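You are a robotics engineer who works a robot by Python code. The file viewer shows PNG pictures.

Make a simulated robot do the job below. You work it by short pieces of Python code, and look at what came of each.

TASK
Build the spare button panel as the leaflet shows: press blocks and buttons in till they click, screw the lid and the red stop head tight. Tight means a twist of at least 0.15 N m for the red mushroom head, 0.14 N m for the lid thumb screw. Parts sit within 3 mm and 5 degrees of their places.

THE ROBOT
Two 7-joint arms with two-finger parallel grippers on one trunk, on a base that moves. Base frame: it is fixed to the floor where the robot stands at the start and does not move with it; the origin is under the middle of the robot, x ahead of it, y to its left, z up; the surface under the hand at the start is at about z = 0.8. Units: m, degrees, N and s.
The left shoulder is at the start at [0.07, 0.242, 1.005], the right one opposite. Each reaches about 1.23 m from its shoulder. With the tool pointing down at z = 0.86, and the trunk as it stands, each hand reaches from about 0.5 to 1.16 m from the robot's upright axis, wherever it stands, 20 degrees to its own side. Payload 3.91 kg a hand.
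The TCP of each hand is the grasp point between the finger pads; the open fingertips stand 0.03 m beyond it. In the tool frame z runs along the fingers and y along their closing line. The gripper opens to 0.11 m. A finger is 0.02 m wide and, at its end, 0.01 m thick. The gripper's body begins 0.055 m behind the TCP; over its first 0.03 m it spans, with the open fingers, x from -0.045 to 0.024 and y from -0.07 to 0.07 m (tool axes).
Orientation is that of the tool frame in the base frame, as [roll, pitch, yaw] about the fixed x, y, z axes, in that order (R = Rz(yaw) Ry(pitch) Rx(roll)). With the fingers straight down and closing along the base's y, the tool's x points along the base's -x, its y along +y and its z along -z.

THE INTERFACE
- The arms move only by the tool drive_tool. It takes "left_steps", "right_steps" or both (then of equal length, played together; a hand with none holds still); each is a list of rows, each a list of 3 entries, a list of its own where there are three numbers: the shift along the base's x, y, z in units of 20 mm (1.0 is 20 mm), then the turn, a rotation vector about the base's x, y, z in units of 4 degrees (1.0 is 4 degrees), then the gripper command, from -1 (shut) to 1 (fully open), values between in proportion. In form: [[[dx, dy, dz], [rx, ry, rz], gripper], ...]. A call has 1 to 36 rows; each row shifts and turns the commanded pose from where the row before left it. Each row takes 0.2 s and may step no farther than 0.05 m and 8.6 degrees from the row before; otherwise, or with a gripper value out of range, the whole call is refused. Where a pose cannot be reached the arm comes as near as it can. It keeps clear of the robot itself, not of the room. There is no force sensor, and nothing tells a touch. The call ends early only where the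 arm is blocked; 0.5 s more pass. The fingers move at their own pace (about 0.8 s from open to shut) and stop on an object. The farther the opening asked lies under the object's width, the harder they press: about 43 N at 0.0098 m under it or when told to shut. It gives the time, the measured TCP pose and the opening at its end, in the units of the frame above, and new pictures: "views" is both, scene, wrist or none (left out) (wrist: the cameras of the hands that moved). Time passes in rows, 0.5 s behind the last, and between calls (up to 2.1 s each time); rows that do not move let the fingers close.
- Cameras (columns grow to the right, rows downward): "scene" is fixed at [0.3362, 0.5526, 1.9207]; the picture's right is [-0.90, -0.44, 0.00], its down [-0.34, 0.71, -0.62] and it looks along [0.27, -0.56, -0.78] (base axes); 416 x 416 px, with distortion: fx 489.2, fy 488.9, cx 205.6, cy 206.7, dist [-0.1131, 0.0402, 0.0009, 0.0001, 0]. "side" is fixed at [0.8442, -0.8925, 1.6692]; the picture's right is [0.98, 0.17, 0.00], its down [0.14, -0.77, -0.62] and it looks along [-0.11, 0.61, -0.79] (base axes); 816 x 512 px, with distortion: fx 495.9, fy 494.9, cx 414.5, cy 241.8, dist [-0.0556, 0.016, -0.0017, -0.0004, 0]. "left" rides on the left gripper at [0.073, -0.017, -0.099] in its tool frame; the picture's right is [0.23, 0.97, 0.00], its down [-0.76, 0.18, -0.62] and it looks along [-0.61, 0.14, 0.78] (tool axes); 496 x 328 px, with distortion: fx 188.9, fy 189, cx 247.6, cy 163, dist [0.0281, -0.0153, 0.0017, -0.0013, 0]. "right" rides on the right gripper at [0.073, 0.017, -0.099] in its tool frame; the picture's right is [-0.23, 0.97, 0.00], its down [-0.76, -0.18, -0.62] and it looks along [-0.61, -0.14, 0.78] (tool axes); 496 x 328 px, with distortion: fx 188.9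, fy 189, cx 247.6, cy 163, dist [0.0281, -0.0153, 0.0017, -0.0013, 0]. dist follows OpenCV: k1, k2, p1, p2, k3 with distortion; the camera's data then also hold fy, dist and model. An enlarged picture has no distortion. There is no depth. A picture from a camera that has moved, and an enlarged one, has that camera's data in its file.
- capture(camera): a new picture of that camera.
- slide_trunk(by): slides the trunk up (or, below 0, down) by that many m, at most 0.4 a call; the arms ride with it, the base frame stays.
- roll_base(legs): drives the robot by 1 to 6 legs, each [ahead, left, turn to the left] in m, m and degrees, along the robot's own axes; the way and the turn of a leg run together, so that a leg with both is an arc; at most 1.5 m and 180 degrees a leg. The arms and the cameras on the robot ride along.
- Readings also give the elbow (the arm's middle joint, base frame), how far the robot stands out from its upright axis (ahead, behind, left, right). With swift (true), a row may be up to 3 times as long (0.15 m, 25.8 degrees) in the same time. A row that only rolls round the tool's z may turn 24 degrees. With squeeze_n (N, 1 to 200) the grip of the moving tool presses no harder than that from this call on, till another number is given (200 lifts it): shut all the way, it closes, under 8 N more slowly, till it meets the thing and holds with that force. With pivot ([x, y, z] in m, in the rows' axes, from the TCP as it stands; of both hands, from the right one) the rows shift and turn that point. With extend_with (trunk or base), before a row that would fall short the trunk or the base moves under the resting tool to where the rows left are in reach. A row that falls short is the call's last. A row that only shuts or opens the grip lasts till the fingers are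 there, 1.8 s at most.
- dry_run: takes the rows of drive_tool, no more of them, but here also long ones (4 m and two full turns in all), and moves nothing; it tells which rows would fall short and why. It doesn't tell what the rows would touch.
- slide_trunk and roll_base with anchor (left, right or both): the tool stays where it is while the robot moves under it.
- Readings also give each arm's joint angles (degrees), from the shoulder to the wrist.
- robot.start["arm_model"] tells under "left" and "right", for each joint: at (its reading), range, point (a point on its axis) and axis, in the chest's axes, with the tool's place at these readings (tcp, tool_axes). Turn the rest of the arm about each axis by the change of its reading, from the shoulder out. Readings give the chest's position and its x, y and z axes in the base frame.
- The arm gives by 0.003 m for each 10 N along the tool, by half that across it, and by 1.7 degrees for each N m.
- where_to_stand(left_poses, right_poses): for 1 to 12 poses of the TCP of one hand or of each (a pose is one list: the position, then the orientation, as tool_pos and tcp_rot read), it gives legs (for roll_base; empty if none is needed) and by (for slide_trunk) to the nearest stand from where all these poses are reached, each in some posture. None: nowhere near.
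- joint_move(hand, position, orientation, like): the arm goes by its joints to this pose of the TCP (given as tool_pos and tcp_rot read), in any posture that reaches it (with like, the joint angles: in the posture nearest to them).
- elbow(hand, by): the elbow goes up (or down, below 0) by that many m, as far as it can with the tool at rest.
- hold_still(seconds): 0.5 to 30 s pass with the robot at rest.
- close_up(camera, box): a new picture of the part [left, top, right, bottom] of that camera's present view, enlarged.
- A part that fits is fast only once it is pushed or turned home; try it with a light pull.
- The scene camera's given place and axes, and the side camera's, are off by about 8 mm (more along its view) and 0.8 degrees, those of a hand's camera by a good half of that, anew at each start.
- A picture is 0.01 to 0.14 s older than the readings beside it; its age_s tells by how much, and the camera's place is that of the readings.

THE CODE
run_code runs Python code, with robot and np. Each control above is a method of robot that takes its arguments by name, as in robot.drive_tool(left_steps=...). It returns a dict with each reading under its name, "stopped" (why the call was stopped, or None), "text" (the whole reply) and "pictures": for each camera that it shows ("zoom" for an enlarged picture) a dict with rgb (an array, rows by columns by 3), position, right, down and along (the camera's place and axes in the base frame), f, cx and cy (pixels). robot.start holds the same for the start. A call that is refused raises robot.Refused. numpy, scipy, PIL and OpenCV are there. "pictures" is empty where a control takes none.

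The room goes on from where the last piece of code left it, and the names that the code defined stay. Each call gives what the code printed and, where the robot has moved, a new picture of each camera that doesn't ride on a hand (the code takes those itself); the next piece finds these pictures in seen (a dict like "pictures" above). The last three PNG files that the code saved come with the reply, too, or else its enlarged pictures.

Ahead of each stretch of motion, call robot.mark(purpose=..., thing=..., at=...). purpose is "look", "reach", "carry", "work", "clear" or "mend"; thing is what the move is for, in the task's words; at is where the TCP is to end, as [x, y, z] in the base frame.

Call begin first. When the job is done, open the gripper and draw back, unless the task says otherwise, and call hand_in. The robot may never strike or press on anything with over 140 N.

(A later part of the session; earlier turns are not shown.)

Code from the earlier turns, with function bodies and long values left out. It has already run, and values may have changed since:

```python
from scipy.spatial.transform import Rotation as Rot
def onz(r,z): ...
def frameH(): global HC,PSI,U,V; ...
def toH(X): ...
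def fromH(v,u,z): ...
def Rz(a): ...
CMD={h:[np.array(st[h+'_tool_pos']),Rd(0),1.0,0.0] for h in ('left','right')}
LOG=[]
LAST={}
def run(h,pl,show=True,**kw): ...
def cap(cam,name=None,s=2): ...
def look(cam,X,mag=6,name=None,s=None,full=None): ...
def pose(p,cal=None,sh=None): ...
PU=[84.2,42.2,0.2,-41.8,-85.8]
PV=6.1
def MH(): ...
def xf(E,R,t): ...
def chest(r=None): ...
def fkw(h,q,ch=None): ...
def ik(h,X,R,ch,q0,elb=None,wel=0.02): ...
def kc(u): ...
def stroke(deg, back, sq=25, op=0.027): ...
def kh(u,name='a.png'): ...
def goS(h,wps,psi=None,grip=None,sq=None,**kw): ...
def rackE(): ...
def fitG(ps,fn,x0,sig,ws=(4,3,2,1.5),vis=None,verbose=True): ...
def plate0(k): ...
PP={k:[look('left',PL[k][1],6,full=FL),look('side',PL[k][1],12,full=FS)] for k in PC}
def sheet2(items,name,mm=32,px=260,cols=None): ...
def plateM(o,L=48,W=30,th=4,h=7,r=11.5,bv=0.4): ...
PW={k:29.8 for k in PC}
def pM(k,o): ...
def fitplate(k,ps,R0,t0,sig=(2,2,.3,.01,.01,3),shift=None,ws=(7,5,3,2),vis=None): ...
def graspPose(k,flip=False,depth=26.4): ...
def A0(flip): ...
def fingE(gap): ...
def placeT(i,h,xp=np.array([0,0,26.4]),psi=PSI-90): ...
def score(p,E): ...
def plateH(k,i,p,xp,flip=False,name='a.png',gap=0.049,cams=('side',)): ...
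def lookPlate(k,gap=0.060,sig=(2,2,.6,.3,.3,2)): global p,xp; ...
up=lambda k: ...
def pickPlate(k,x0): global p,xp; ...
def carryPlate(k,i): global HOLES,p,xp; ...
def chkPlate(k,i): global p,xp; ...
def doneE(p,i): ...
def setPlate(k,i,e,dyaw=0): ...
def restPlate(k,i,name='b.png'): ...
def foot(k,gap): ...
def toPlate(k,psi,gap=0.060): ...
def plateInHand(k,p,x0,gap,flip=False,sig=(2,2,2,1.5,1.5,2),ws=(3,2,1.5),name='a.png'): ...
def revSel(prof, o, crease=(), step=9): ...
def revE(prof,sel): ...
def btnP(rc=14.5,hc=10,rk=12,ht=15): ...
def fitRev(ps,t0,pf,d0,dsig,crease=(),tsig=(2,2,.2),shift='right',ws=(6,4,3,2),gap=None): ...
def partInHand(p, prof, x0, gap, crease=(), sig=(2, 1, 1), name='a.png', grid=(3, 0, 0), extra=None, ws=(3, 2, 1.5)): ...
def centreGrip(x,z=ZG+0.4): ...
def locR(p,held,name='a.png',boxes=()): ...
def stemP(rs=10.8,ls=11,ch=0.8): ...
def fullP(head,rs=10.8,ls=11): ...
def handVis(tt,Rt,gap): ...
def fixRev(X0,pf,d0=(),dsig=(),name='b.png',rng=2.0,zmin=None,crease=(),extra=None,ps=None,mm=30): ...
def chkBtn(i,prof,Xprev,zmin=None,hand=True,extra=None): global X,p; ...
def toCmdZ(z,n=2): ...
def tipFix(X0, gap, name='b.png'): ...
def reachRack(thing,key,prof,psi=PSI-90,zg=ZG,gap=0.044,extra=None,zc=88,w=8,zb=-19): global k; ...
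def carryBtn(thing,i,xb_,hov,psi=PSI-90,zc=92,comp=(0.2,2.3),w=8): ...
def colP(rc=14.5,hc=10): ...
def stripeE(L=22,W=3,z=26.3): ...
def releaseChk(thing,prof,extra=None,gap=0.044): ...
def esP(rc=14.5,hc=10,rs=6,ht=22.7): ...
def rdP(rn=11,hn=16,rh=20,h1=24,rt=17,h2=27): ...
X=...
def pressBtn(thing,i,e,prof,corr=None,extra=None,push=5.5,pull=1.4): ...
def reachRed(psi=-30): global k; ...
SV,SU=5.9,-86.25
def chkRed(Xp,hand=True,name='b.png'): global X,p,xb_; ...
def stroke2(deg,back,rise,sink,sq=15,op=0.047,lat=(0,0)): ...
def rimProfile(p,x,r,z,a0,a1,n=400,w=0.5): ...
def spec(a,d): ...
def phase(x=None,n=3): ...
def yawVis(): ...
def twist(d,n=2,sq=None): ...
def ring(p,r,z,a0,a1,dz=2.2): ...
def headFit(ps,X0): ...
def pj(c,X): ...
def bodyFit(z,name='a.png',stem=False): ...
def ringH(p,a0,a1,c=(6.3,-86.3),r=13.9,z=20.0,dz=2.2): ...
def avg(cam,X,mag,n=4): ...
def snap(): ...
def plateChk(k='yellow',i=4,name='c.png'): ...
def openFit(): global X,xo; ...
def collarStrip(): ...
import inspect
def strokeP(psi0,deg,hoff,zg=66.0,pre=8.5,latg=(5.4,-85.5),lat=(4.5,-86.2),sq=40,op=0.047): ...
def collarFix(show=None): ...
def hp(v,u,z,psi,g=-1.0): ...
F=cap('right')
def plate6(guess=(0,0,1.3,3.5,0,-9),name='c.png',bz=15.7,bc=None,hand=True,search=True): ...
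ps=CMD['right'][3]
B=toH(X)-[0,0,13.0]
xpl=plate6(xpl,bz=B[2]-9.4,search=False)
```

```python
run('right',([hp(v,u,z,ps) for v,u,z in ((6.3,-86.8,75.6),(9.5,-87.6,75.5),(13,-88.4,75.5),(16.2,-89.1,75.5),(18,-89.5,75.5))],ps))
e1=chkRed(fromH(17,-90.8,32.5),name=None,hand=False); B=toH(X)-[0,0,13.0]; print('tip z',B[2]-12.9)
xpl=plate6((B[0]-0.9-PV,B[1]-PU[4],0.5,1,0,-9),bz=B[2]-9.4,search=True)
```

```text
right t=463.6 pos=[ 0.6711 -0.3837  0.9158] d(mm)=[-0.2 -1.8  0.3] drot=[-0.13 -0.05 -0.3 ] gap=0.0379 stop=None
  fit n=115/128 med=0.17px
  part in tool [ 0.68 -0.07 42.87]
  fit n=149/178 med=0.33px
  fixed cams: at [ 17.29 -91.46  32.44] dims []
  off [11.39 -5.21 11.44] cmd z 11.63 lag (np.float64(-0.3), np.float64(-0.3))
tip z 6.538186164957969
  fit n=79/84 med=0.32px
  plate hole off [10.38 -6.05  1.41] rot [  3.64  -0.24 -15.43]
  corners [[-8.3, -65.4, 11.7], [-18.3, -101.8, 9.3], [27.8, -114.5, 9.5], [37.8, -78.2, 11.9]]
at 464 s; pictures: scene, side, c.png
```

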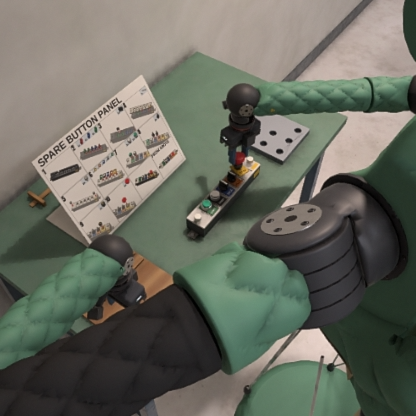

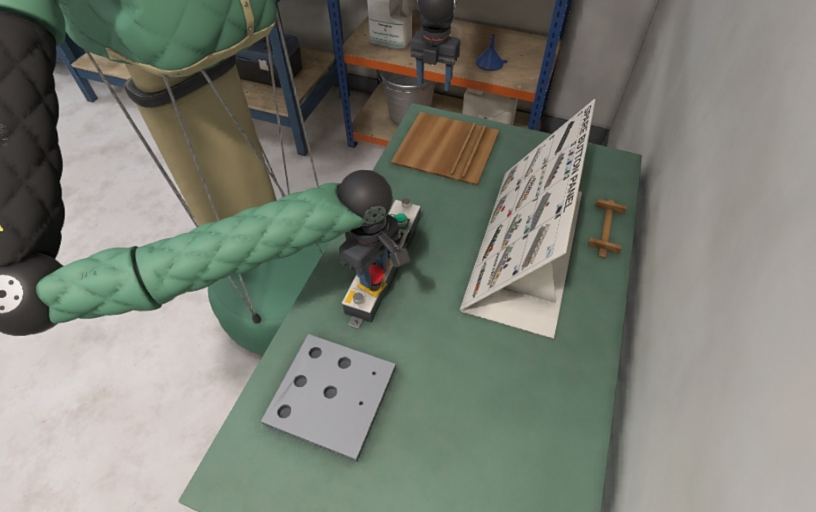

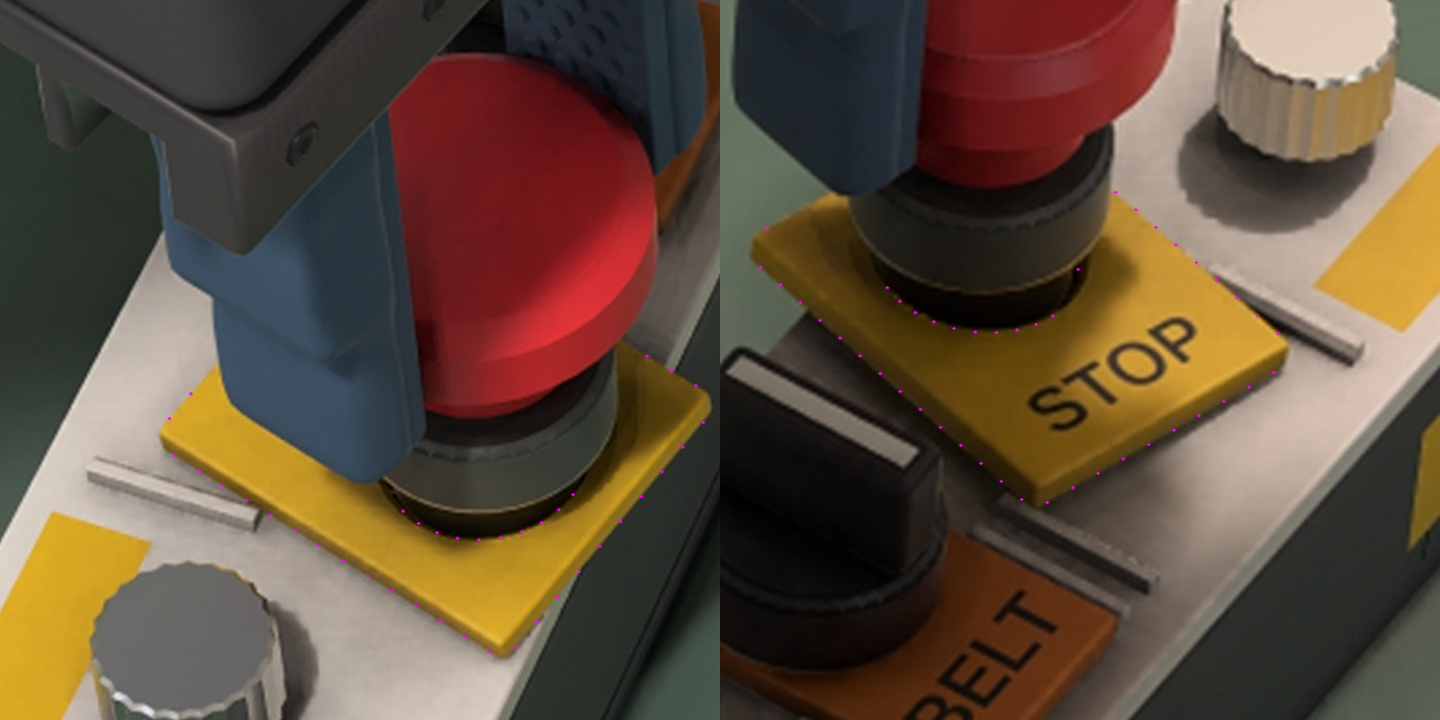

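```python
from scipy.optimize import minimize_scalar
def simPlate(h0,th0,path,mu=0.45,spin=1,verbose=False):
    h=np.array(h0,float); th=np.radians(th0); out=[]; flat=False
    for tgt in path:
        n=int(np.linalg.norm(np.array(tgt)-h)/0.1)+1; d=(np.array(tgt)-h)/n
        for i in range(n):
            R=np.array([[np.cos(th),-np.sin(th)],[np.sin(th),np.cos(th)]])
            S=np.array([(-31,18.9),(-31,-18.9),(min(17,30-h[0]),-18.9)]); rr=(31-9.2)/(31+S[2,0]); w=np.array([.5,max(0,.5-rr),min(rr,.5)])
            if flat: S=np.array([(-31,18.9),(-31,-18.9),(17,-18.9),(17,18.9)]); w=np.array([.273,.273,.227,.227])
            r=S@R.T; v=d/np.linalg.norm(d); lev=11.7*np.sin(np.arctan(mu))*spin; F=0.95
            for it in range(2):
                f=lambda om:(w*np.hypot(v[0]-om*r[:,1],v[1]+om*r[:,0])).sum()-lev*F*om
                om=minimize_scalar(f,bounds=(-.2,.2),method='bounded').x
                u_=np.c_[v[0]-om*r[:,1],v[1]+om*r[:,0]]; F=np.linalg.norm((w[:,None]*u_/np.linalg.norm(u_,axis=1)[:,None]).sum(0))
            th+=om*np.linalg.norm(d); h+=d
            c=h+np.array([-31*np.cos(th)-18.9*np.sin(th),-31*np.sin(th)+18.9*np.cos(th)])
            if c[1]<-66.2 and not flat: flat=True
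        out.append((np.round(h,1).tolist(),round(np.degrees(th),1),np.round(c,1).tolist(),flat))
    return out
for mu in (0,0.25,0.45,0.7):
    print('mu',mu)
    for path in ([(6.1,-86.3)],[(16.5,-86),(6.1,-86.3)],[(14,-85),(3,-85.5),(7,-86.5)],[(16.5,-86),(12,-86),(17,-86.5),(6.1,-86.3)]): print('  ',simPlate((16.5,-91.85),-15.4,path,mu))
```

```text
mu 0
   [([6.1, -86.3], np.float64(-13.6), [-19.6, -60.7], False)]
   [([16.5, -86.0], np.float64(-11.3), [-10.2, -61.4], False), ([6.1, -86.3], np.float64(-14.1), [-19.4, -60.4], False)]
   [([14.0, -85.0], np.float64(-11.8), [-12.5, -60.1], False), ([3.0, -85.5], np.float64(-15.2), [-22.0, -59.1], False), ([7.0, -86.5], np.float64(-15.2), [-18.0, -60.2], False)]
   [([16.5, -86.0], np.float64(-11.3), [-10.2, -61.4], False), ([12.0, -86.0], np.float64(-12.2), [-14.3, -61.0], False), ([17.0, -86.5], np.float64(-11.7), [-9.5, -61.7], False), ([6.1, -86.3], np.float64(-14.0), [-19.4, -60.4], False)]
mu 0.25
   [([6.1, -86.3], np.float64(-11.0), [-20.7, -61.8], False)]
   [([16.5, -86.0], np.float64(-10.3), [-10.6, -61.8], False), ([6.1, -86.3], np.float64(-9.0), [-21.6, -62.8], False)]
   [([14.0, -85.0], np.float64(-10.6), [-13.0, -60.7], False), ([3.0, -85.5], np.float64(-9.5), [-24.5, -61.8], False), ([7.0, -86.5], np.float64(-8.8), [-20.7, -63.1], False)]
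   [([16.5, -86.0], np.float64(-10.3), [-10.6, -61.8], False), ([12.0, -86.0], np.float64(-9.6), [-15.4, -62.2], False), ([17.0, -86.5], np.float64(-8.1), [-11.0, -63.4], False), ([6.1, -86.3], np.float64(-5.8), [-22.8, -64.3], False)]
mu 0.45
   [([6.1, -86.3], np.float64(-9.3), [-21.4, -62.6], False)]
   [([16.5, -86.0], np.float64(-9.8), [-10.8, -62.1], False), ([6.1, -86.3], np.float64(-5.4), [-23.0, -64.6], False)]
   [([14.0, -85.0], np.float64(-9.8), [-13.3, -61.1], False), ([3.0, -85.5], np.float64(-5.5), [-26.1, -63.7], False), ([7.0, -86.5], np.float64(-4.5), [-22.4, -65.2], False)]
   [([16.5, -86.0], np.float64(-9.8), [-10.8, -62.1], False), ([12.0, -86.0], np.float64(-7.8), [-16.2, -63.1], False), ([17.0, -86.5], np.float64(-5.7), [-12.0, -64.6], False), ([6.1, -86.3], np.float64(-0.8), [-24.6, -66.9], True)]
mu 0.7
   [([6.1, -86.3], np.float64(-7.7), [-22.1, -63.4], False)]
   [([16.5, -86.0], np.float64(-9.3), [-11.0, -62.3], False), ([6.1, -86.3], np.float64(-2.3), [-24.1, -66.2], False)]
   [([14.0, -85.0], np.float64(-9.1), [-13.6, -61.4], False), ([3.0, -85.5], np.float64(-2.0), [-27.3, -65.5], False), ([7.0, -86.5], np.float64(-0.4), [-23.9, -67.4], True)]
   [([16.5, -86.0], np.float64(-9.3), [-11.0, -62.3], False), ([12.0, -86.0], np.float64(-6.1), [-16.8, -63.9], False), ([17.0, -86.5], np.float64(-3.5), [-12.8, -65.7], False), ([6.1, -86.3], np.float64(3.0), [-25.8, -69.0], True)]
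at 464 s; pictures: none, as the robot has not moved
```

```python
robot.mark(purpose='mend',thing='yellow STOP legend plate',at=[float(x) for x in fromH(SV,SU,75.5)])
ps=CMD['right'][3]
seq=((18,-88.2,3),(17.8,-86.2,8),(16.8,-84.7,14),(14.2,-84.4,20),(11.2,-84.5,26),(8.2,-84.7,32),(5.4,-85.0,38),(3.2,-85.2,43),(2.5,-85.3,45))
run('right',([hp(v,u,75.5,ps+d) for v,u,d in seq],ps+45))
e1=chkRed(fromH(3.5,-86.3,32.5),name=None,hand=False); B=toH(X)-[0,0,13.0]; print('tip z',B[2]-12.9)
xpl=plate6((B[0]+0.9-PV,B[1]-PU[4],1.2,3,0,-8),bz=B[2]-9.4,search=True)
```

```text
right t=465.9 pos=[ 0.6579 -0.3771  0.9145] d(mm)=[ 1.1 -1.4 -1. ] drot=[-0.07  0.19 -0.3 ] gap=0.0379 stop=None
  fit n=121/128 med=0.13px
  part in tool [ 0.72 -0.06 42.79]
  fit n=90/95 med=0.22px
  fixed cams: at [  2.08 -87.17  31.63] dims []
  off [-3.82 -0.92 10.63] cmd z 11.71 lag (np.float64(-0.12), np.float64(-0.3))
tip z 5.7319949729447774
  fit n=84/88 med=0.25px
  plate hole off [-3.88 -1.86  1.44] rot [ 3.78  0.05 -9.22]
  corners [[-25.3, -64.1, 11.9], [-31.3, -101.3, 9.4], [15.9, -109.0, 9.4], [21.9, -71.8, 11.9]]
at 466 s; pictures: scene, side, c.png
```

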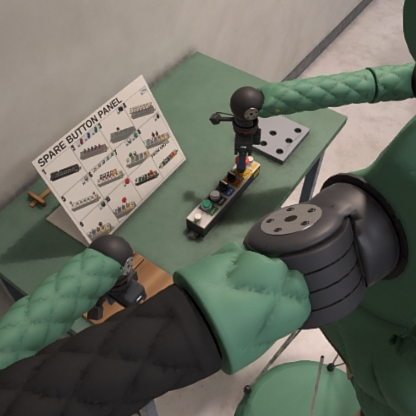

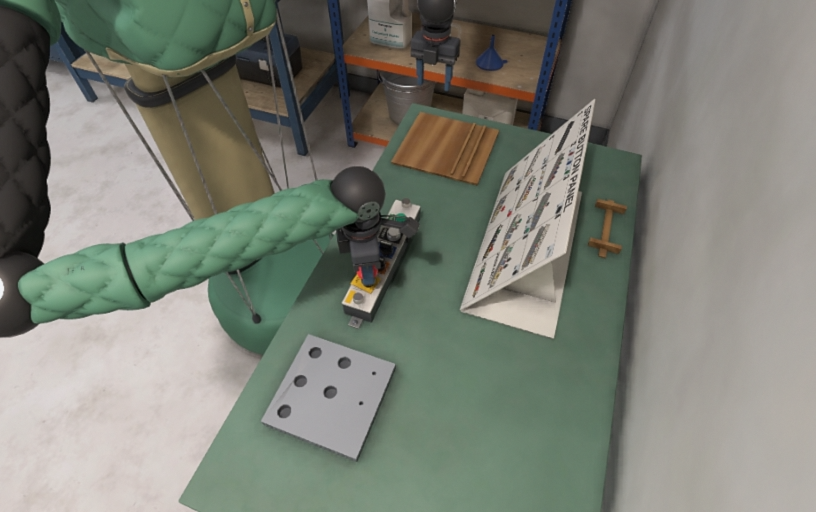

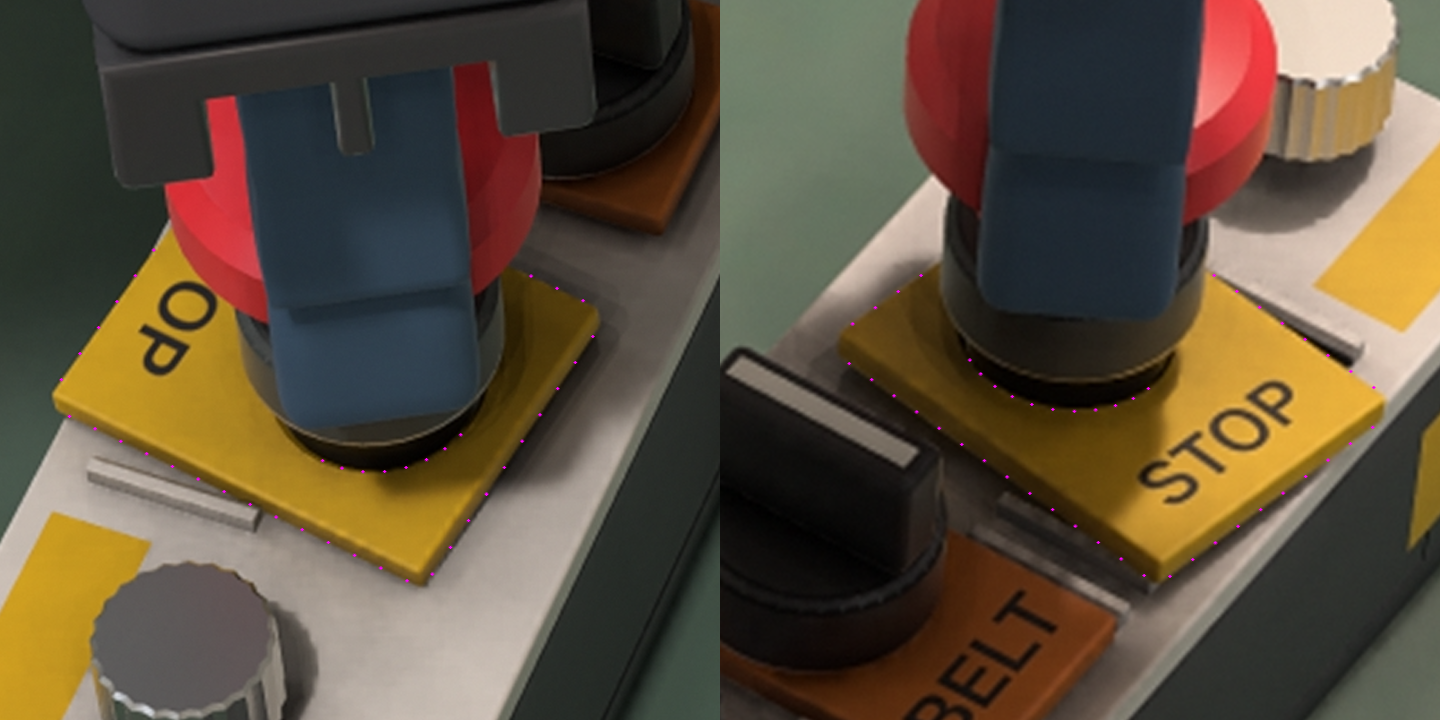

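```python
ps=CMD['right'][3]
seq=((3.8,-85.0,3),(6.6,-84.7,8),(9.6,-84.5,14),(12.6,-84.4,20),(15.2,-84.4,26),(16.2,-84.3,31),(15,-84.2,36),(12.2,-84.2,42),(9.2,-84.3,48),(6.6,-84.4,54),(5.3,-84.4,58))
run('right',([hp(v,u,76.0,ps+d) for v,u,d in seq],ps+58))
e1=chkRed(fromH(5.2,-86.3,32.5),name=None,hand=False); B=toH(X)-[0,0,13.0]; print('tip z',B[2]-12.9)
xpl=plate6((B[0]+0.9-PV,B[1]-PU[4],0.5,1.5,0,-2),bz=B[2]-9.4,search=True)
```

```text
right t=468.5 pos=[ 0.6608 -0.3775  0.9147] d(mm)=[ 0.6 -1.8 -1.3] drot=[-0.18  0.14  0.2 ] gap=0.0379 stop=None
  fit n=113/128 med=0.16px
  part in tool [ 0.68 -0.1  42.93]
  fit n=161/203 med=0.35px
  fixed cams: at [  5.29 -86.48  32.5 ] dims []
  off [-0.61 -0.23 11.5 ] cmd z 12.07 lag (np.float64(0.21), np.float64(0.2))
tip z 6.60123115155268
  fit n=78/83 med=0.35px
  plate hole off [-0.24 -1.13  0.18] rot [ 0.54 -0.   -1.67]
  corners [[-24.5, -67.1, 9.6], [-25.6, -104.9, 9.2], [22.2, -106.3, 9.2], [23.3, -68.5, 9.6]]
at 469 s; pictures: scene, side, c.png
```

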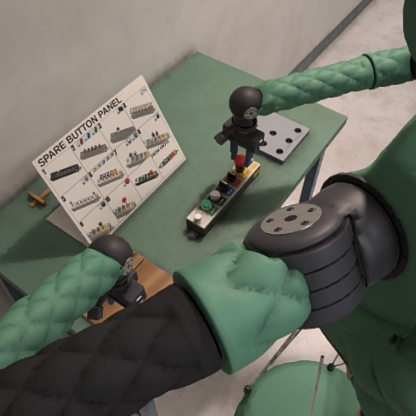

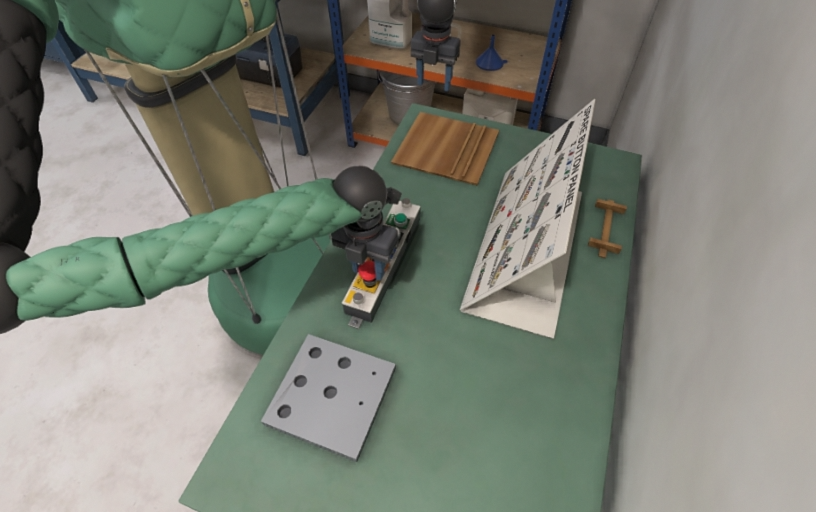

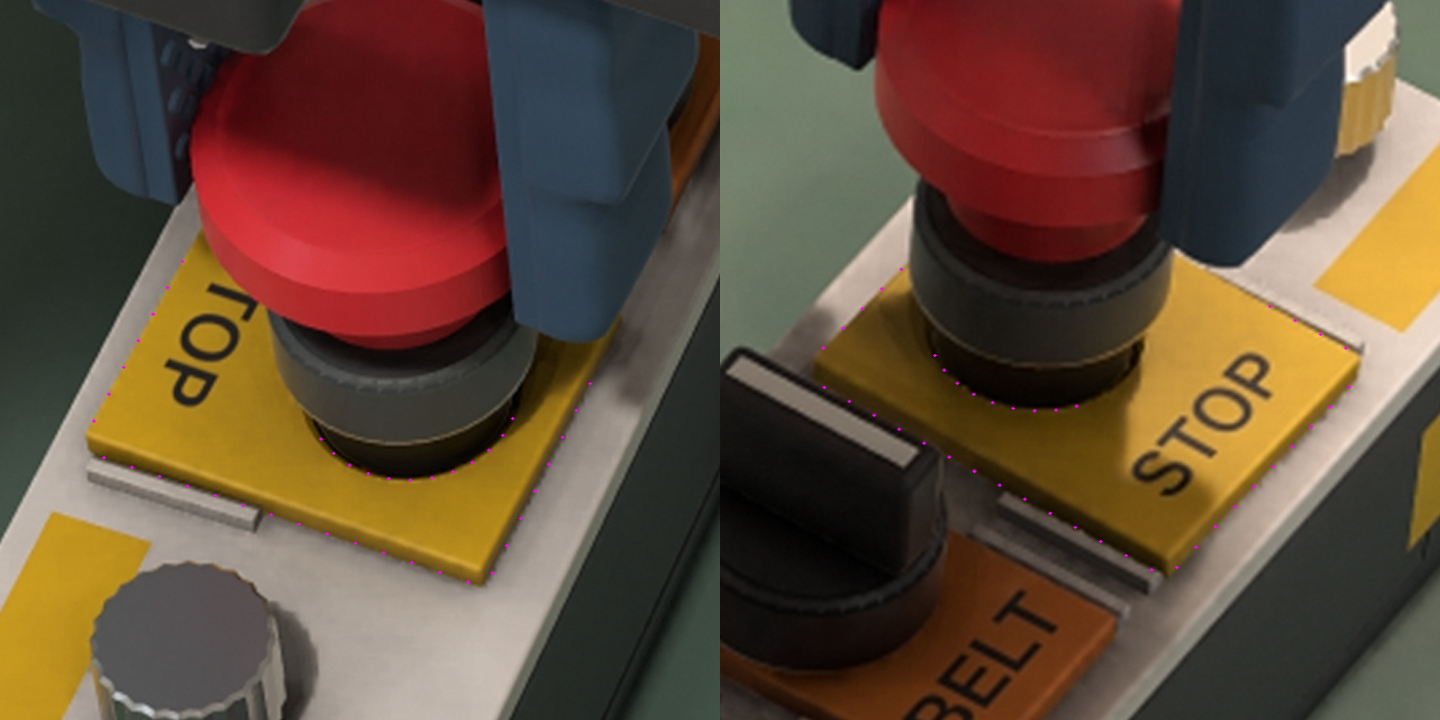

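```python
robot.mark(purpose='mend',thing='stop body',at=[float(x) for x in fromH(SV,SU,65.3)])
ps=CMD['right'][3]
run('right',([hp(v,u,z,ps) for v,u,z in ((5.7,-84.4,74.5),(5.8,-84.5,71.5),(5.8,-84.5,69.0))],ps))
e1=chkRed(fromH(5.9,-86.2,25.8),name=None); B,ps_=bodyFit(toH(X)[2]-13-9.4,'b.png')
```

```text
right t=469.4 pos=[ 0.6603 -0.3771  0.9088] d(mm)=[-0.4 -1.3 -0.2] drot=[0.  0.  0.1] gap=0.0379 stop=None
  fit n=112/128 med=0.18px
  part in tool [ 0.69 -0.08 42.92]
  locate n=89/100 med=0.38px shift=[-0.58 -1.57  0.5 ]
  part at H [  5.81 -86.26  25.16] yaw -92.11 tilt [-0.13  0.11]  tool-cmd [ 0.06 -1.67 -0.92]
  hand cam off [-0.09 -0.01  4.16]
  fit n=163/198 med=0.24px
  fixed cams: at [  5.41 -86.48  25.96] dims []
  off [-0.49 -0.23  4.96] cmd z 5.08 lag (np.float64(0.04), np.float64(0.1))
  fit n=93/93 med=0.22px
  body at [  5.81 -86.52  12.43] off hole [-0.29 -0.72  3.03]
at 469 s; pictures: scene, side, a.png, b.png
```

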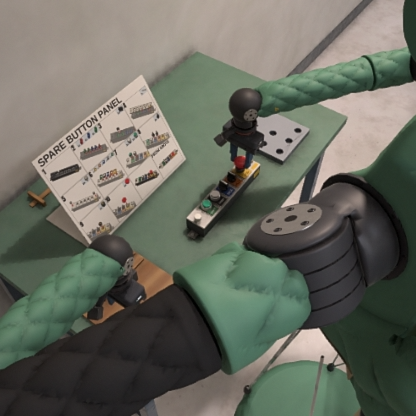

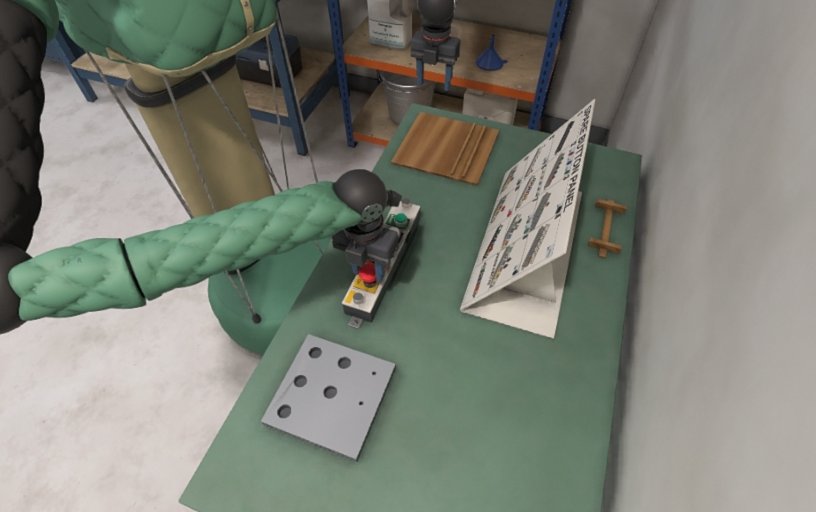

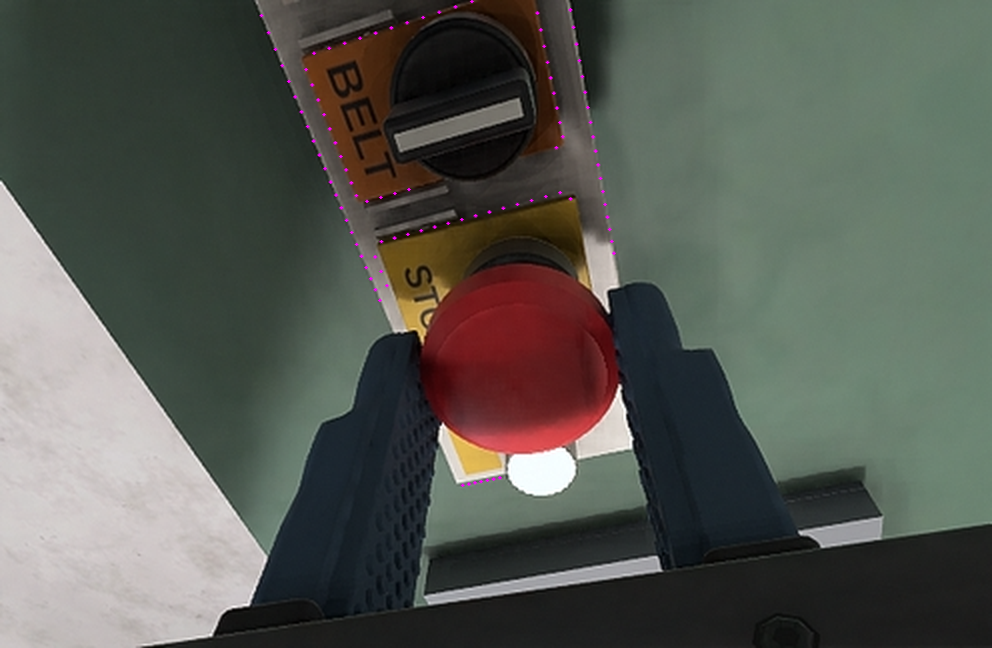

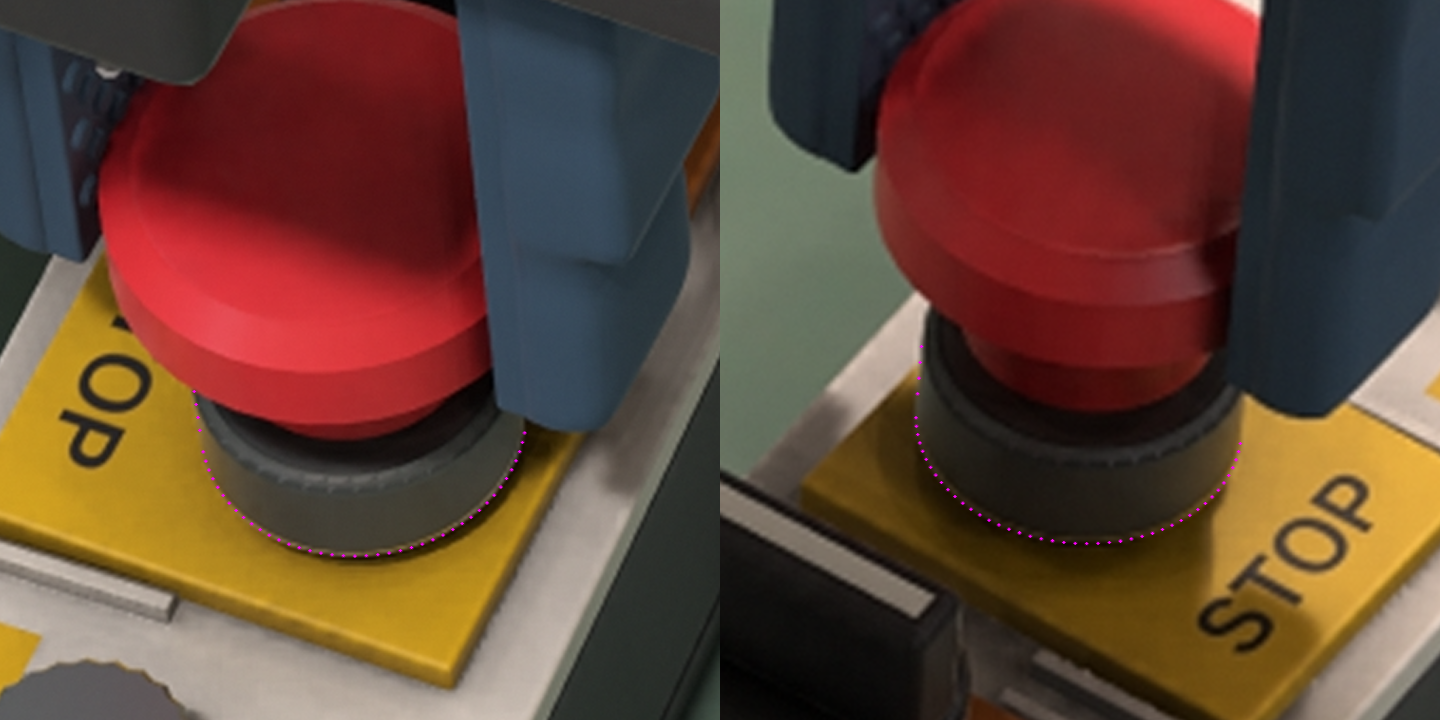

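```python
robot.mark(purpose='work',thing='stop body',at=[float(x) for x in fromH(SV,SU,65.3)])
run('right',([hp(5.8,-84.5,z,ps) for z in (67.3,65.3,63,60.5,58.3,57.0)],ps))
e1=chkRed(fromH(5.9,-86.2,22.3),name=None); B,ps_=bodyFit(0,'b.png'); mP=np.array(LAST['right_tool_pos']); print(toH(mP))
```

```text
right t=470.7 pos=[ 0.6613 -0.3783  0.9052] d(mm)=[ 0.6 -2.5  8.2] drot=[0.02 0.1  0.1 ] gap=0.0379 stop=None
  fit n=116/128 med=0.20px
  part in tool [ 0.66 -0.07 42.92]
  locate n=87/102 med=0.21px shift=[-1.25 -0.52  0.02]
  part at H [  6.34 -86.35  22.59] yaw -92.23 tilt [0.01 0.23]  tool-cmd [ 0.7  -1.81  8.51]
  hand cam off [ 0.44 -0.1   1.59]
  fit n=160/198 med=0.23px
  fixed cams: at [  5.63 -86.5   22.35] dims []
  off [-0.27 -0.25  1.35] cmd z -6.92 lag (np.float64(-0.08), np.float64(0.1))
  fit n=79/80 med=0.20px
  body at [  6.04 -86.76   9.42] off hole [-0.06 -0.96  0.02]
[  6.8565 -87.5316  65.1894]
at 471 s; pictures: scene, side, a.png, b.png
```

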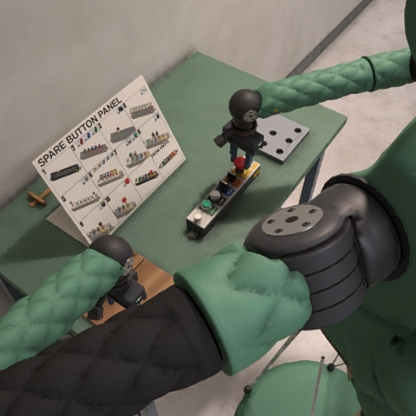

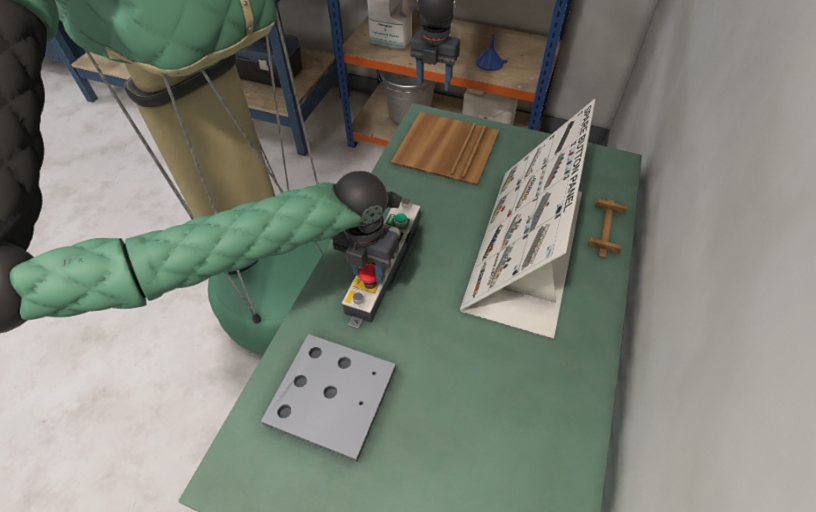

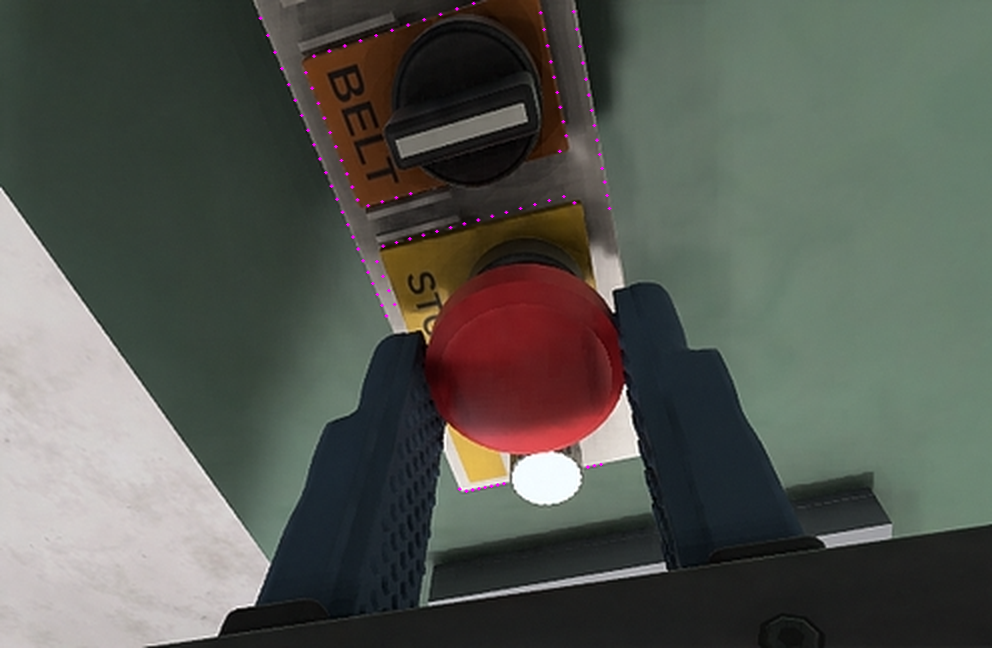

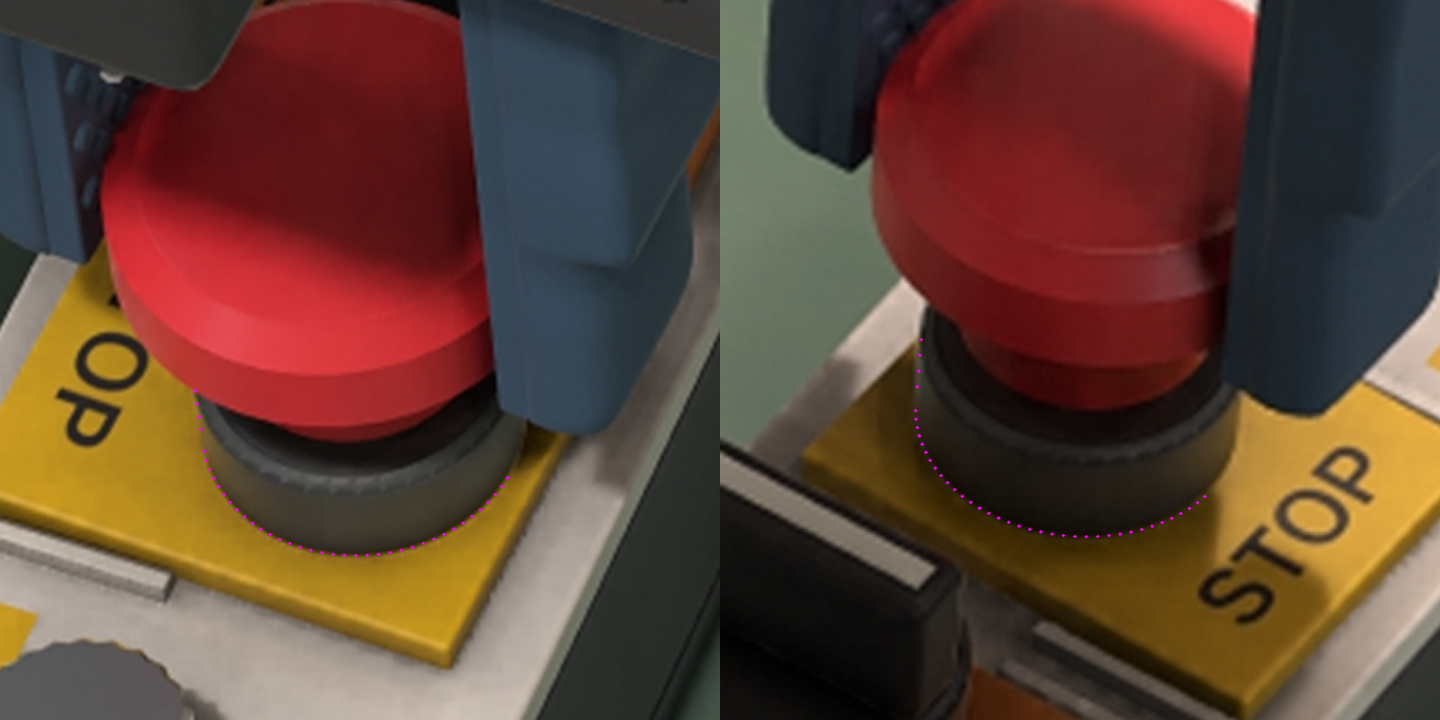

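```python
run('right',([hp(5.8,-84.6,z,ps) for z in (60,63.5,66,66.9)],ps))
e2=chkRed(fromH(5.9,-86.2,22.5),name=None); B2,ps_=bodyFit(0.1,'b.png'); print('moved',(toH(np.array(LAST['right_tool_pos']))-toH(mP)).round(2),(e2-e1).round(2),(B2-B).round(2))
```

```text
right t=471.9 pos=[ 0.6612 -0.3771  0.9073] d(mm)=[ 0.5 -1.2  0.4] drot=[0.  0.  0.1] gap=0.0379 stop=None
  fit n=116/128 med=0.15px
  part in tool [ 0.65 -0.09 42.93]
  locate n=87/101 med=0.32px shift=[-0.51 -1.13  0.54]
  part at H [  6.08 -86.32  23.82] yaw -92.16 tilt [-0.06  0.13]  tool-cmd [ 0.38 -1.65 -0.15]
  hand cam off [ 0.18 -0.07  2.82]
  fit n=164/198 med=0.22px
  fixed cams: at [  5.72 -86.49  24.5 ] dims []
  off [-0.18 -0.24  3.5 ] cmd z 2.97 lag (np.float64(-0.01), np.float64(0.1))
  fit n=77/93 med=0.22px
  body at [  5.83 -86.1    9.99] off hole [-0.27 -0.3   0.59]
moved [-0.3   1.17  2.1 ] [0.1  0.01 2.15] [-0.2   0.66  0.57]
at 472 s; pictures: scene, side, a.png, b.png
```

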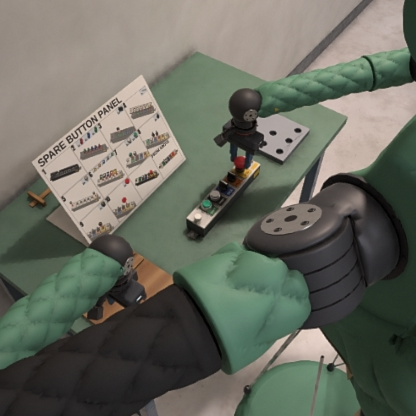

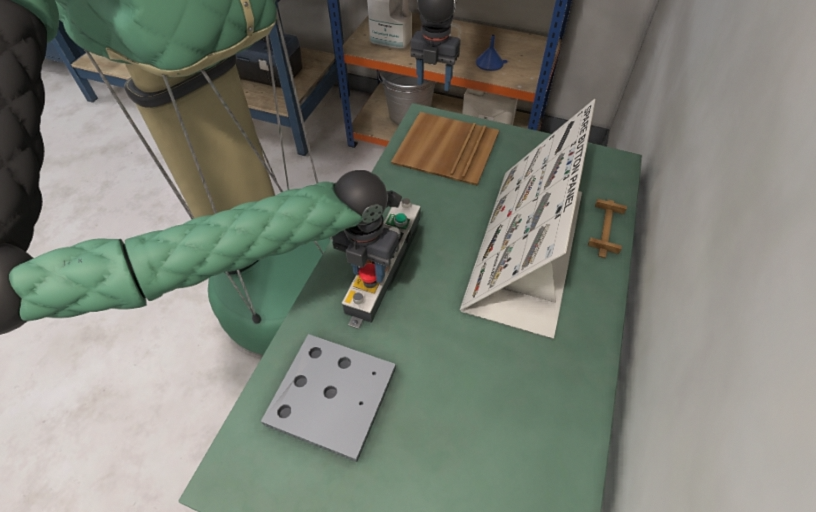

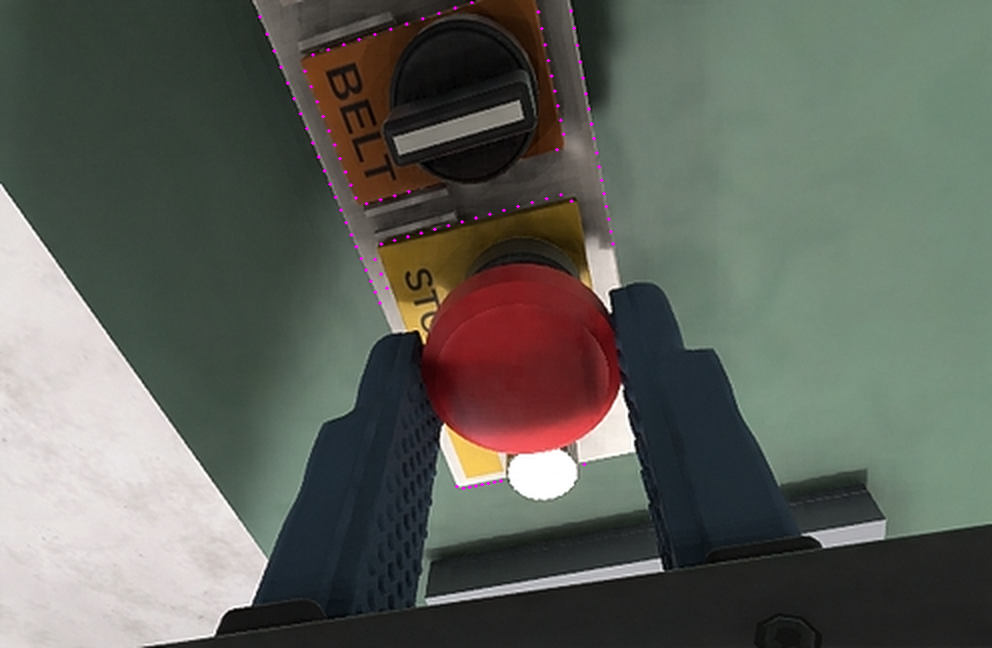

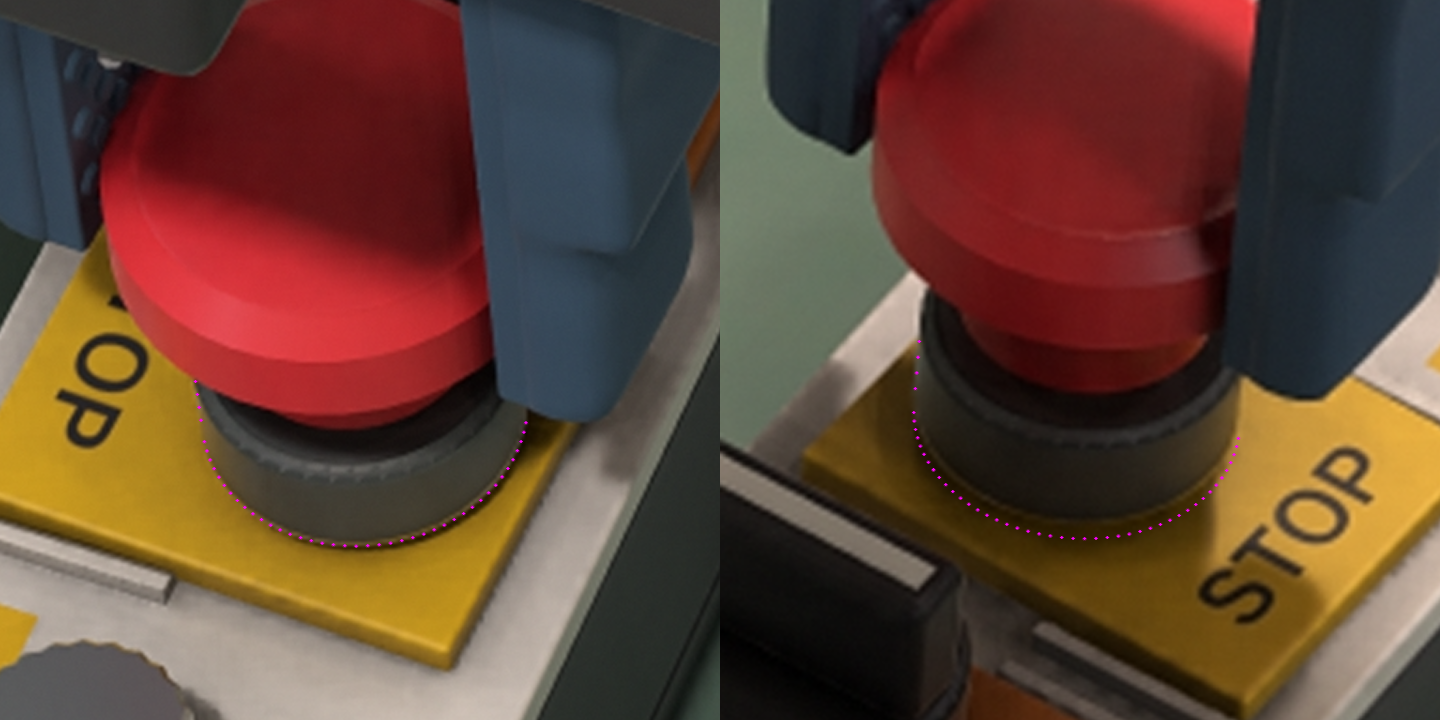

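```python
for i,(h,p,R,r) in enumerate(LOG[:45]):
    q=toH(p)
    if abs(q[0])<20 and abs(q[1])<100:
        m=toH(np.array(r[h+'_tool_pos'])); print(i,h,r['time_s'],'cmd',q.round(1),'meas',m.round(1),'d',(m-q).round(1),'gap',r[h+'_finger_gap'])
print(robot.start['arm_model']['left'])
```

```text
3 left 9.7 cmd [ 7.3 41.7 53. ] meas [ 9.  41.3 55.1] d [ 1.8 -0.4  2.1] gap 0.0129
4 left 11.0 cmd [ 5.4 42.1 17.2] meas [ 6.1 41.7 18.9] d [ 0.7 -0.4  1.7] gap 0.0129
5 left 12.0 cmd [ 5.3 41.9  6.2] meas [ 6.7 43.2  8.6] d [1.4 1.2 2.4] gap 0.0129
6 left 12.8 cmd [ 5.3 41.9  0.2] meas [ 6.7 43.2  8.6] d [1.4 1.2 8.4] gap 0.0129
7 left 13.6 cmd [ 5.3 41.9  8.7] meas [ 6.7 43.2  8.6] d [ 1.4  1.2 -0.1] gap 0.0129
8 left 14.5 cmd [ 5.3 41.9 12.7] meas [ 6.2 43.6 14.3] d [0.9 1.7 1.6] gap 0.0135
9 left 15.3 cmd [ 5.6 41.4 19.7] meas [ 6.1 41.4 22.4] d [0.5 0.  2.7] gap 0.0128
10 left 15.8 cmd [ 5.6 41.4 18.2] meas [ 6.3 41.9 19.3] d [0.7 0.5 1.1] gap 0.0128
11 left 16.8 cmd [ 5.2 41.2 10.8] meas [ 5.  40.3 12.3] d [-0.3 -0.9  1.5] gap 0.0128
12 left 17.3 cmd [ 5.2 41.2  9.3] meas [ 6.3 41.7 10.2] d [1.1 0.5 0.9] gap 0.0128
13 left 18.0 cmd [ 5.2 41.2  7.8] meas [ 4.8 40.8 10. ] d [-0.4 -0.4  2.2] gap 0.0128
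14 left 18.3 cmd [ 5.2 41.2  6.3] meas [ 4.8 40.8  9.9] d [-0.4 -0.4  3.6] gap 0.0128
15 left 19.0 cmd [ 5.2 41.2  0.8] meas [ 6.  42.9  8.1] d [0.8 1.7 7.3] gap 0.0128
16 left 19.9 cmd [ 5.2 41.2  8.4] meas [ 6.1 42.8  8.1] d [ 0.8  1.6 -0.3] gap 0.0128
17 left 20.7 cmd [ 5.2 41.2  8.4] meas [ 5.5 41.8 10.5] d [0.3 0.6 2.1] gap 0.0218
20 left 29.7 cmd [ 5.8 -0.5 17.9] meas [ 7.2 -1.4 17.3] d [ 1.4 -0.9 -0.6] gap 0.0127
21 left 30.8 cmd [6.1 0.7 1.8] meas [ 6.8 -0.3  8.7] d [ 0.7 -1.1  6.9] gap 0.0127
22 left 31.4 cmd [6.1 0.7 8.1] meas [ 6.9 -0.4  8.7] d [ 0.7 -1.2  0.6] gap 0.0127
23 left 32.2 cmd [6.1 0.7 8.1] meas [ 6.4 -0.2  9.2] d [ 0.3 -0.9  1.1] gap 0.0197
27 left 43.1 cmd [  4.9 -41.7  17.1] meas [  5.9 -42.2  17.4] d [ 1.  -0.5  0.3] gap 0.0128
28 left 44.5 cmd [  5.3 -41.1   0.7] meas [  5.5 -42.5   7.3] d [ 0.3 -1.4  6.6] gap 0.0126
29 left 45.4 cmd [  5.3 -41.1   7.5] meas [  5.6 -42.5   7.3] d [ 0.4 -1.3 -0.2] gap 0.0126
30 left 46.1 cmd [  5.3 -41.1   7.5] meas [  5.5 -41.    7.8] d [0.2 0.2 0.3] gap 0.0208
33 left 55.7 cmd [ 8.5 84.1 17.5] meas [10.5 84.7 18.7] d [2.1 0.7 1.2] gap 0.0126
34 left 56.9 cmd [ 8.1 84.1  2.1] meas [ 9.3 83.6  9.6] d [ 1.2 -0.5  7.4] gap 0.0126
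35 left 57.8 cmd [ 8.1 84.1  8.8] meas [ 9.4 83.5  9.6] d [ 1.4 -0.6  0.8] gap 0.0126
36 left 58.6 cmd [ 8.1 84.1  8.8] meas [ 8.9 82.1  9.5] d [ 0.8 -2.   0.7] gap 0.0188
39 left 66.0 cmd [  5.2 -85.3  17.9] meas [  6.4 -85.3  18.9] d [1.1 0.  0.9] gap 0.0127
40 left 67.4 cmd [  4.5 -85.2   2.3] meas [  6.2 -85.3   8.8] d [ 1.6 -0.2  6.5] gap 0.0127
41 left 68.2 cmd [  4.5 -85.2   9.3] meas [  6.2 -85.3   8.8] d [ 1.6 -0.2 -0.5] gap 0.0127
42 left 69.1 cmd [  4.5 -85.2   9.3] meas [  5.1 -86.6   9.9] d [ 0.5 -1.5  0.6] gap 0.0217
{'at': [97.83, 31.95, -69.24, 75.83, 90.3, -115.4, 45.13], 'range': [[-66.0, 170.0], [-23.0, 147.0], [-147.0, 147.0], [2.0, 144.0], [-164.0, 164.0], [-115.0, 115.0], [-172.0, 172.0]], 'point': [[0.0614, 0.1578, 0.001], [0.0614, 0.2444, 0.0008], [0.1976, 0.3303, 0.0206], [0.5317, 0.5013, 0.0824], [0.6587, 0.4255, 0.1533], [0.8727, 0.2087, 0.3029], [0.8736, 0.2085, 0.2479]], 'axis': [[0.0, -1.0, 0.0019], [-0.1446, 0.0019, 0.9895], [-0.8396, -0.5295, -0.1217], [0.3209, -0.3024, -0.8975], [-0.6306, 0.6388, -0.4407], [-0.7083, -0.7058, -0.0096], [-0.0161, 0.0025, 0.9999]], 'slides': [False, False, False, False, False, False, False], 'tcp': [0.8758, 0.2082, 0.1129], 'tool_axes': [[-0.9999, -0.0006, -0.0161], [-0.0005, 1.0, -0.0025], [0.0161, -0.0025, -0.9999]]}
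at 472 s; pictures: none, as the robot has not moved
```

```python
def sideR(tilt=3,az=0):
    t=np.radians(tilt); z=np.array([np.cos(t),0,-np.sin(t)]); x=np.array([np.sin(t),0,np.cos(t)]); return MH()@Rz(az)@np.c_[x,np.cross(z,x),z]
def sideP(R,tipv,u,zlow): return fromH(tipv,u,zlow)+R[:,0]*0.010-R[:,2]*0.02985
print(toH(CMD['left'][0]),CMD['left'][3],LAST['left_joint angles'],LAST['right_elbow'],LAST['right_joint angles'])
RS=sideR(4); PG=sideP(RS,10.5,-86.4,11.0); print(toH(PG),PG)
ch=chest(); q0=np.array(LAST['left_joint angles'])
for elb in (None,0.95,1.05,1.15,1.25):
    q,e=ik('left',PG,RS,ch,q0,elb); t,Q,pts=fkw('left',q,ch); print(elb,q.round(0),round(e,3),'elbow',pts[3].round(2),'wrist',pts[5].round(2))
F=cap('side')
for uv in ((279,330),(327,245),(400,120)): 
    try: print(uv,toH(onz(F,np.array(uv)*2,fromH(0,0,-38)[2])).round(0))
    except Exception as ex: print(ex)
rpy=Rot.from_matrix(RS).as_euler('xyz',degrees=True); print(rpy)
print(robot.where_to_stand(left_poses=[[*map(float,PG),*map(float,rpy)]])['text'])
```

```text
[-52.2227 479.0125 119.9894] -99.54898791776192 [54.4, 86.4, -93.7, 140.1, 56.2, -67.6, -8.4] [0.2623, -0.6751, 1.1758] [58.2, 40.7, -85.8, 111.3, -118.7, 83.3, -37.0]
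[-18.5797 -86.4     23.0579] [ 0.6364 -0.3728  0.8631]
None [  48.    8. -106.   93.  -33. -115.  -71.] 0.0 elbow [0.72 0.05 1.03] wrist [ 0.45 -0.34  0.88]
0.95 [  32.   10.  -88.   93.  -52. -104.  -84.] 0.0 elbow [0.63 0.12 0.95] wrist [ 0.45 -0.34  0.88]
1.05 [  48.    8. -106.   93.  -33. -115.  -71.] 0.001 elbow [0.72 0.05 1.03] wrist [ 0.45 -0.34  0.88]
1.15 [  48.    8. -106.   93.  -33. -115.  -71.] 0.01 elbow [0.72 0.05 1.03] wrist [ 0.45 -0.34  0.88]
1.25 [  48.    8. -106.   93.  -33. -115.  -71.] 0.019 elbow [0.72 0.05 1.03] wrist [ 0.45 -0.34  0.88]
onz() takes 2 positional arguments but 3 were given
onz() takes 2 positional arguments but 3 were given
onz() takes 2 positional arguments but 3 were given
[180.    -86.     -9.849]
legs: []
by: 0.0
at 472 s; pictures: scene, side
```

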